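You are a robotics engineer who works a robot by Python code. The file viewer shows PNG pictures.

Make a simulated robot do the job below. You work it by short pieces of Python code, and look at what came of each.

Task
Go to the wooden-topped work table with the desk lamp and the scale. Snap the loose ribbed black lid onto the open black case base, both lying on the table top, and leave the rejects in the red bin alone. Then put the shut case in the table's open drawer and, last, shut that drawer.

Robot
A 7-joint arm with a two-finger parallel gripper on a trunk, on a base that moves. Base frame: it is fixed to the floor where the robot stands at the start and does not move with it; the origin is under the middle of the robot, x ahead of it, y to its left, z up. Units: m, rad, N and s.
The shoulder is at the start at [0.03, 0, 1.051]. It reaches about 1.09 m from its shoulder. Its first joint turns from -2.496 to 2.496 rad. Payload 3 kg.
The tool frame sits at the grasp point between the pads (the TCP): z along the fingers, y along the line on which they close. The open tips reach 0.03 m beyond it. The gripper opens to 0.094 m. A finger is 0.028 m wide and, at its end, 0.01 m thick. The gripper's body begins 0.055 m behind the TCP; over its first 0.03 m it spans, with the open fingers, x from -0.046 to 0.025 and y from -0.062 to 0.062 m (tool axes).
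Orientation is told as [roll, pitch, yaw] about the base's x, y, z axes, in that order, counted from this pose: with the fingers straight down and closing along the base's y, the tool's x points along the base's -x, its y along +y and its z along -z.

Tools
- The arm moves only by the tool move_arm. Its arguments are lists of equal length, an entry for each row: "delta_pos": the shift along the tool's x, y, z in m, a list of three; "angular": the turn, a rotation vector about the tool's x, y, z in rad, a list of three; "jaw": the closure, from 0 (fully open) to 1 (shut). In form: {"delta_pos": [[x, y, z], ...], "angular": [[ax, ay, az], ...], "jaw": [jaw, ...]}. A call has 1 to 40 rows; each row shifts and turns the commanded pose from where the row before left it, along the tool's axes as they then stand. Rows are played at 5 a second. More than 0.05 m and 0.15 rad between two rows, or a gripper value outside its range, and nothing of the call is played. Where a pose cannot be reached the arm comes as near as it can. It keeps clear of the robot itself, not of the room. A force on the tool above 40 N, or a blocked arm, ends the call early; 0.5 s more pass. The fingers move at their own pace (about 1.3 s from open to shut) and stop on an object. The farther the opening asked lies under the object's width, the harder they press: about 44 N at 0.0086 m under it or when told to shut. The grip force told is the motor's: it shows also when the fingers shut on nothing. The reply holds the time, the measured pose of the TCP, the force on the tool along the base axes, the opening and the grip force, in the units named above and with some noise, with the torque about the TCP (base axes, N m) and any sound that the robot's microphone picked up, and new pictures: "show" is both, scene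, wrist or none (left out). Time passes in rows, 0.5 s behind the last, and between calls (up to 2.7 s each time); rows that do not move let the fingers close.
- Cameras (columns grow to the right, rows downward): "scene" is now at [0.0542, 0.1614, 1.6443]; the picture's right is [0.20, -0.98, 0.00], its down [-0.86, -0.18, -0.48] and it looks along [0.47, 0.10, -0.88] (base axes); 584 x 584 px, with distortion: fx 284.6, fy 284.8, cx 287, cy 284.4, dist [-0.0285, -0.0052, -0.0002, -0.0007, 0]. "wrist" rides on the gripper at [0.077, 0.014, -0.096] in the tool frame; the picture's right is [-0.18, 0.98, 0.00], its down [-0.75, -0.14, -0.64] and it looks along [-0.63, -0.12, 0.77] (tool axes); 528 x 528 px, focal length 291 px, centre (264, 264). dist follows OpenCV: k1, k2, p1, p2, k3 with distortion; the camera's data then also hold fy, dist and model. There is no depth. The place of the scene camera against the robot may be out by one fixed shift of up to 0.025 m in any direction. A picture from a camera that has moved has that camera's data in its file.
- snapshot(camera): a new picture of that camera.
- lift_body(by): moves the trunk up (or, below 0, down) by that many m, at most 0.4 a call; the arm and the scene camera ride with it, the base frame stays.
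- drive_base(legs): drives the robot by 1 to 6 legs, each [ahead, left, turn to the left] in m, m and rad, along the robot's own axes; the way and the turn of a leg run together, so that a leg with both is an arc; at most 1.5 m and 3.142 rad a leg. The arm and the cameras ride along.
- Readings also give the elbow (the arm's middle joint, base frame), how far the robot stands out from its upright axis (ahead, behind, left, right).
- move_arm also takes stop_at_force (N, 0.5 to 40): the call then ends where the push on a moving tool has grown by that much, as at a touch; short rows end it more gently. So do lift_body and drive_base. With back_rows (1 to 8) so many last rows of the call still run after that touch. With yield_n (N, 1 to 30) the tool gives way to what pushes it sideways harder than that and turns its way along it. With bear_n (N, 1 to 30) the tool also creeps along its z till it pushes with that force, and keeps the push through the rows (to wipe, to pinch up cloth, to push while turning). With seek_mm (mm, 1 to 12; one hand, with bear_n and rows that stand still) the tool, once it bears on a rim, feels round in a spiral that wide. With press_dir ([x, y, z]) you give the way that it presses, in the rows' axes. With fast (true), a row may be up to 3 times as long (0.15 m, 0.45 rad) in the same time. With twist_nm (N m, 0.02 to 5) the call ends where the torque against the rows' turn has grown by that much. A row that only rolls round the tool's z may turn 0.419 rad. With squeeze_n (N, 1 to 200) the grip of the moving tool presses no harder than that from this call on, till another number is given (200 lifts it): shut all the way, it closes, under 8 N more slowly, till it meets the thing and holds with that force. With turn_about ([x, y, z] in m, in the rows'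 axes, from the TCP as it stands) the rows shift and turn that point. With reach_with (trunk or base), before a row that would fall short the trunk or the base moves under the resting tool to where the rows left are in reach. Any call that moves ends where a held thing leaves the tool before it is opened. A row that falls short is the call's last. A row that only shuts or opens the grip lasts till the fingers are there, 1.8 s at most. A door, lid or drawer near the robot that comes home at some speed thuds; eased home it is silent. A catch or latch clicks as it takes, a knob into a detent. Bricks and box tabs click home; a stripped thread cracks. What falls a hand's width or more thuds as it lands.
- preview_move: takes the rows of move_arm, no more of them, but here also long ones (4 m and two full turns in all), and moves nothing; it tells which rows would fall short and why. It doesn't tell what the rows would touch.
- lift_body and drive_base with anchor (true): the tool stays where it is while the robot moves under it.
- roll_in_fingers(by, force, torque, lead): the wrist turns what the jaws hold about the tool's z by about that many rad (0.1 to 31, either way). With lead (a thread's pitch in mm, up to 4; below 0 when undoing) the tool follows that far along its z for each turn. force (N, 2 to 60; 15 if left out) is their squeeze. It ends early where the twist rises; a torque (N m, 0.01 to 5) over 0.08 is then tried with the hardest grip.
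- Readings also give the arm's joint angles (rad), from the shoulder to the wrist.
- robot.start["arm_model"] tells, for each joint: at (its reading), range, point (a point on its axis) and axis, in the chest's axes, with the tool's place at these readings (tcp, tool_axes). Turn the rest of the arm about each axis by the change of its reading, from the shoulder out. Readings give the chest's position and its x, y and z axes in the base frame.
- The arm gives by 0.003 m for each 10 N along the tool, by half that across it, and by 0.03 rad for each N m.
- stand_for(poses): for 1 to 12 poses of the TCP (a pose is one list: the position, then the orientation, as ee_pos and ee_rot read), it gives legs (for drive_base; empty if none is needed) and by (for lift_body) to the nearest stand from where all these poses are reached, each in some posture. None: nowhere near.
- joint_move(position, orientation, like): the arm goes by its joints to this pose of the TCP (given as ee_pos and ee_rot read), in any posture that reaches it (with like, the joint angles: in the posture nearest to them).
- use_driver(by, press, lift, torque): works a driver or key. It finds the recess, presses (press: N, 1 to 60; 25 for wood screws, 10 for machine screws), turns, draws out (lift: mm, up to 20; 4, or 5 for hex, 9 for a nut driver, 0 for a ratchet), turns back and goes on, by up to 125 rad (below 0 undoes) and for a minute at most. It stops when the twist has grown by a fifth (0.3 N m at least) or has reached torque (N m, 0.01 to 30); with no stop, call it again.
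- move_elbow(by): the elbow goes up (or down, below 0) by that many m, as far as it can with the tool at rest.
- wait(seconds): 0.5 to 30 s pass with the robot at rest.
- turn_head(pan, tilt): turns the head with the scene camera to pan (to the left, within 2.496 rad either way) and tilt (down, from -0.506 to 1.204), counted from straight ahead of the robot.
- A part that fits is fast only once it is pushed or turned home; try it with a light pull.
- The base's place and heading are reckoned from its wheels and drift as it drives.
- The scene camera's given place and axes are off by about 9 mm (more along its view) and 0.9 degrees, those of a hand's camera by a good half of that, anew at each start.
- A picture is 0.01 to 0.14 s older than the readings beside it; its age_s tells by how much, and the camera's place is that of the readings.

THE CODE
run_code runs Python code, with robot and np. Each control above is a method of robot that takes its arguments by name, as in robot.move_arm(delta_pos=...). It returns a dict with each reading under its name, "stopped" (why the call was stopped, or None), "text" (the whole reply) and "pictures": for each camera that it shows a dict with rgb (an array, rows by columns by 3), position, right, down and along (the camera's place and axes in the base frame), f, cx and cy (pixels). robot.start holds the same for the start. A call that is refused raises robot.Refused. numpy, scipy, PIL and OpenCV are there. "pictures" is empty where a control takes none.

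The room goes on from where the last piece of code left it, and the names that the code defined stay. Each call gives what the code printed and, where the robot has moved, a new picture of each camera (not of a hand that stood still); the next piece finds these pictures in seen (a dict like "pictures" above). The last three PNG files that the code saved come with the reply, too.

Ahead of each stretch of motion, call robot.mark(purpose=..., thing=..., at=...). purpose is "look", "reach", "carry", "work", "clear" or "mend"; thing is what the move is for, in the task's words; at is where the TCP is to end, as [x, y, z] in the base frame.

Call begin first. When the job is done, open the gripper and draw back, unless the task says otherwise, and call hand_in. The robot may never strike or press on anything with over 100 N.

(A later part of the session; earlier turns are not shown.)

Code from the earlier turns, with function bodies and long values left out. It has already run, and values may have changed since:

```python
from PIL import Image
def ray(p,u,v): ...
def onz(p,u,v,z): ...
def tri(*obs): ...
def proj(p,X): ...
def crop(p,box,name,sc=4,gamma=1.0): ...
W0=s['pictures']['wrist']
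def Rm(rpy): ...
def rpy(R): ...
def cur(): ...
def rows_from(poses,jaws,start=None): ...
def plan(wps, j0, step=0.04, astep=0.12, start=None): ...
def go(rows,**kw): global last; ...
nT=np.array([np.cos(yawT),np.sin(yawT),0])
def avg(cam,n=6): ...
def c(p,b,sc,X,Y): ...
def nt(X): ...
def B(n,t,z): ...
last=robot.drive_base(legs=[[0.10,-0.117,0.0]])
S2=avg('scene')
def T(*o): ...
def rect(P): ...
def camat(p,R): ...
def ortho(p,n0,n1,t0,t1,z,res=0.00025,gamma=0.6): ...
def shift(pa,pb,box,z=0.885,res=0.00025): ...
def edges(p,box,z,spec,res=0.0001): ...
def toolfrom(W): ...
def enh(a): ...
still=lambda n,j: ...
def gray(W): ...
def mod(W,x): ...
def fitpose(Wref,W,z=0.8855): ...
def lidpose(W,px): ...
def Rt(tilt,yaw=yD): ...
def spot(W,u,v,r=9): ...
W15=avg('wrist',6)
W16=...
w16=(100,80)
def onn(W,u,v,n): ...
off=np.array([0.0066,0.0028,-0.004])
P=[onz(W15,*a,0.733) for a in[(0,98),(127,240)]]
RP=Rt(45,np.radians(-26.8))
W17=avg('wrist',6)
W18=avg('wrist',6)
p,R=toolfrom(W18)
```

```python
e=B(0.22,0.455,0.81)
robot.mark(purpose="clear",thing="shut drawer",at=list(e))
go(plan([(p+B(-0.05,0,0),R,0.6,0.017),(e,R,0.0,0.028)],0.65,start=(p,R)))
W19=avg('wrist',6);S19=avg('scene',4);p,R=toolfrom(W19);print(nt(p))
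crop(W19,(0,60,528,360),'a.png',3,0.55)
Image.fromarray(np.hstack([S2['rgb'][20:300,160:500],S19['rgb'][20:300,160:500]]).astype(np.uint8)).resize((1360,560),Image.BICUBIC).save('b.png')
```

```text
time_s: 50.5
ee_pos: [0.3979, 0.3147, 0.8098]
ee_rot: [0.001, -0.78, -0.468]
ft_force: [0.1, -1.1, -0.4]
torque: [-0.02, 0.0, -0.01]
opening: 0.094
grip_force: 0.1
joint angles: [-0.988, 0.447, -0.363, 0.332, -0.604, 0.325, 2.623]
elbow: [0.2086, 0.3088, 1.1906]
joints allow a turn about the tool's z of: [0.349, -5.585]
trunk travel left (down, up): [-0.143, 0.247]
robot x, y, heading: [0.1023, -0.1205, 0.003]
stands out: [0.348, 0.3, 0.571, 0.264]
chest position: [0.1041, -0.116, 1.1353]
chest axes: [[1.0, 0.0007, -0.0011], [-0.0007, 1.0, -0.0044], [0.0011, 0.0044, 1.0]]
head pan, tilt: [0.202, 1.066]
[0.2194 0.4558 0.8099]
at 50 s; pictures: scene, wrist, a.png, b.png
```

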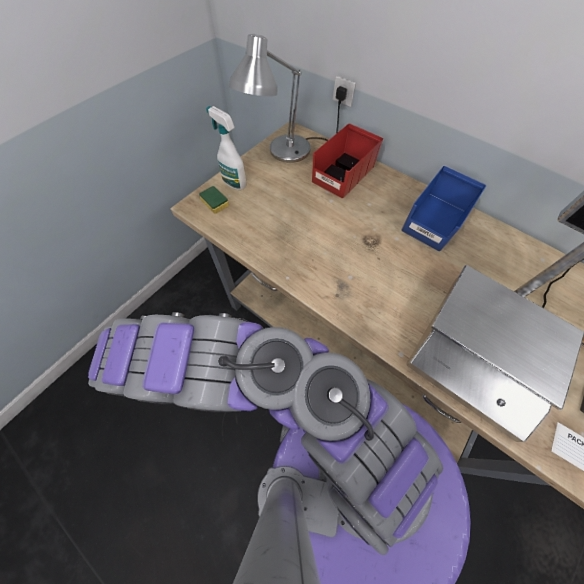

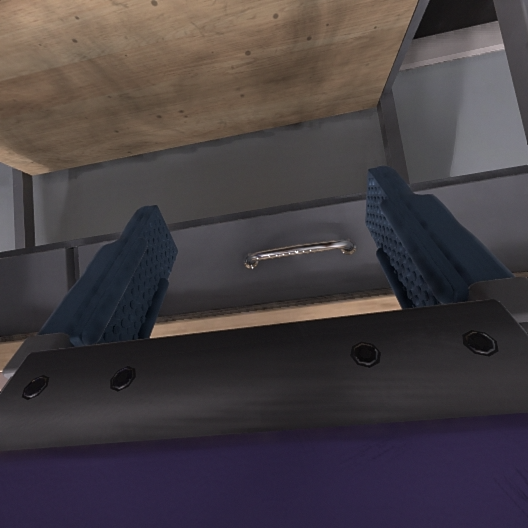

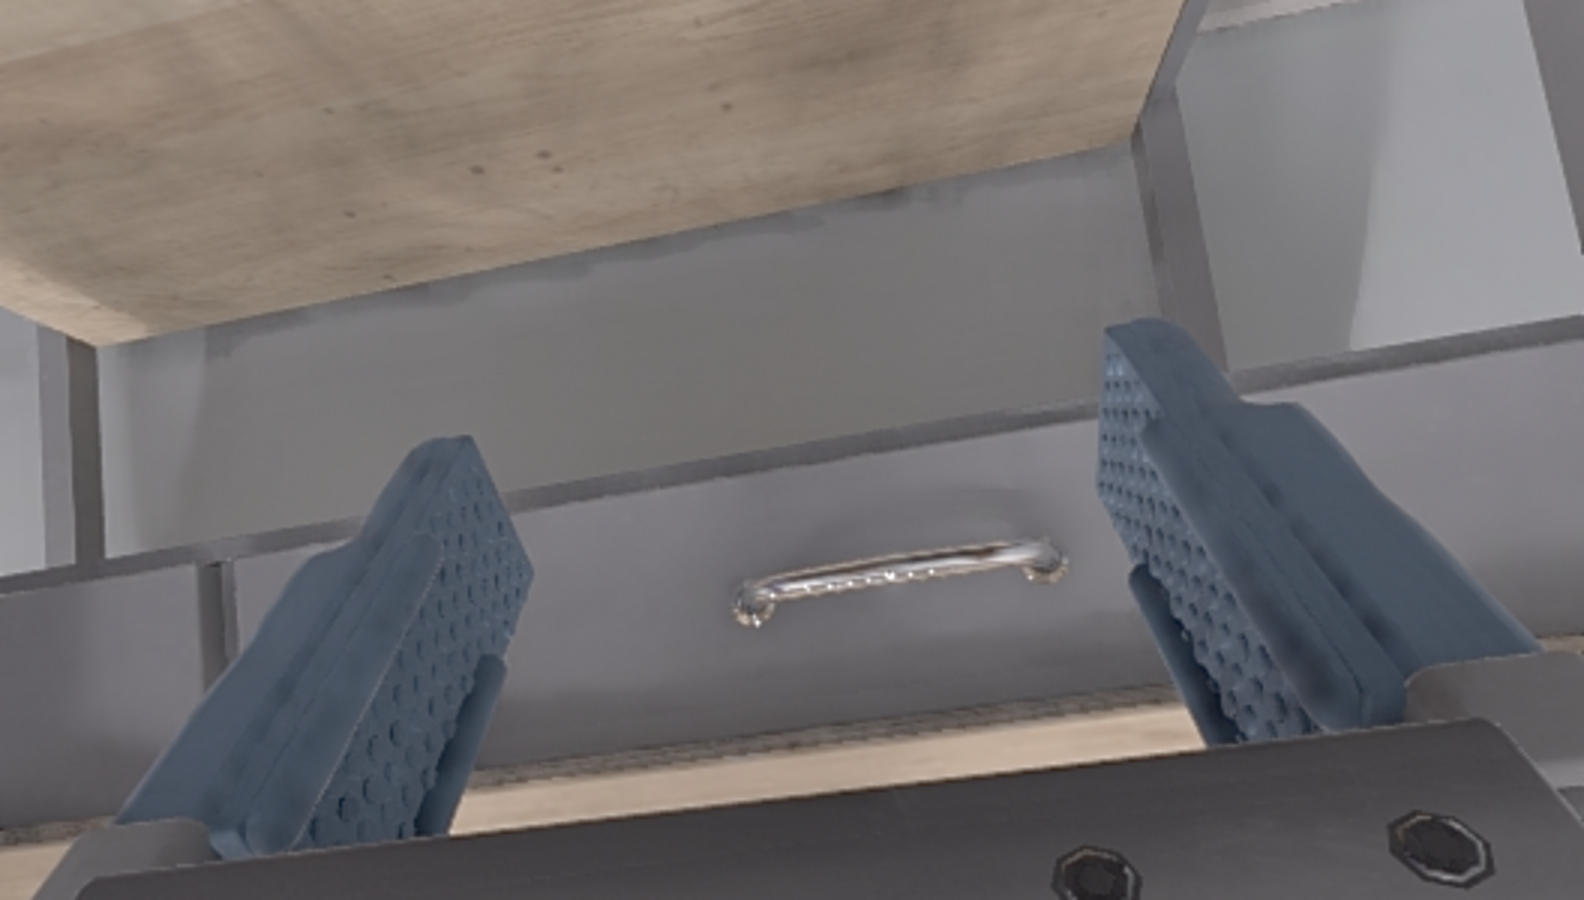

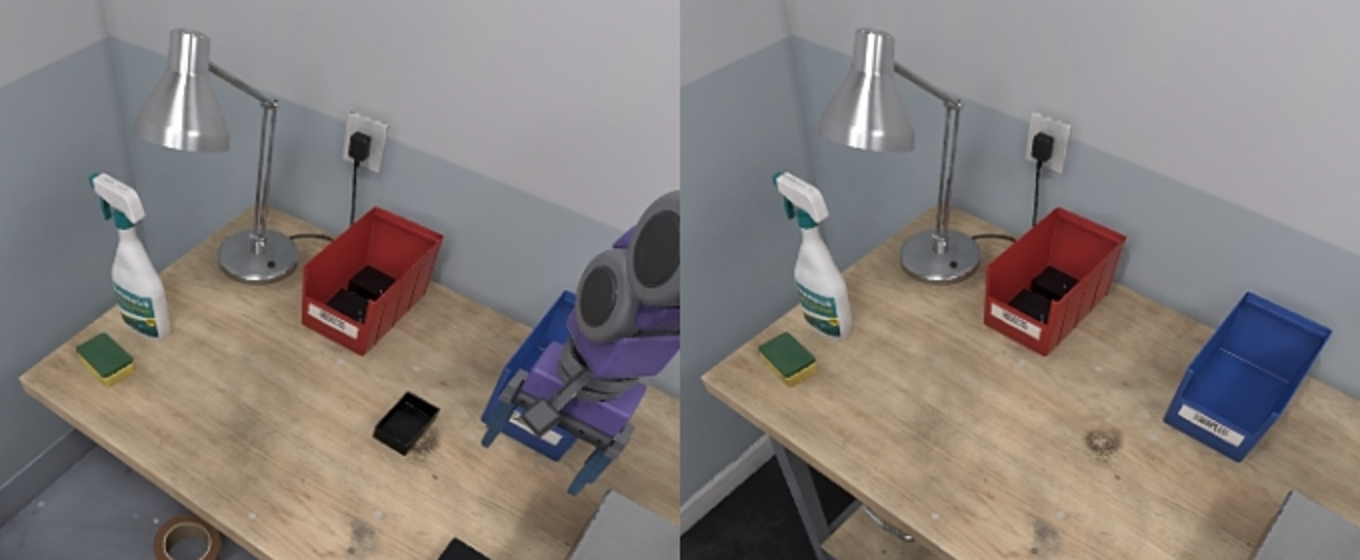

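```python
Image.fromarray(ortho(S19,0.36,0.54,-0.33,0.6,0.777,0.0007)).save('a.png')
T(c(W19,(0,60),3,1045,562),(W18,393,255))
```

```text
[0.4651 0.5321 0.7797] [0.0014, 0.0014]
at 50 s; pictures: a.png
```

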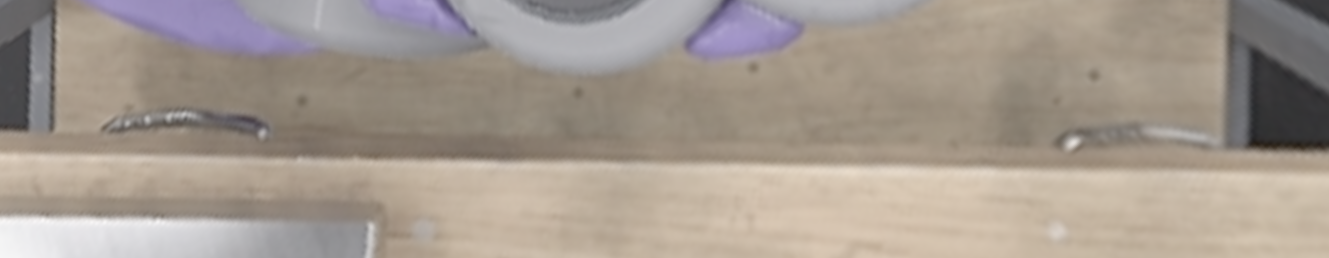

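Request:
hand_in()

```text
Handed in.
```

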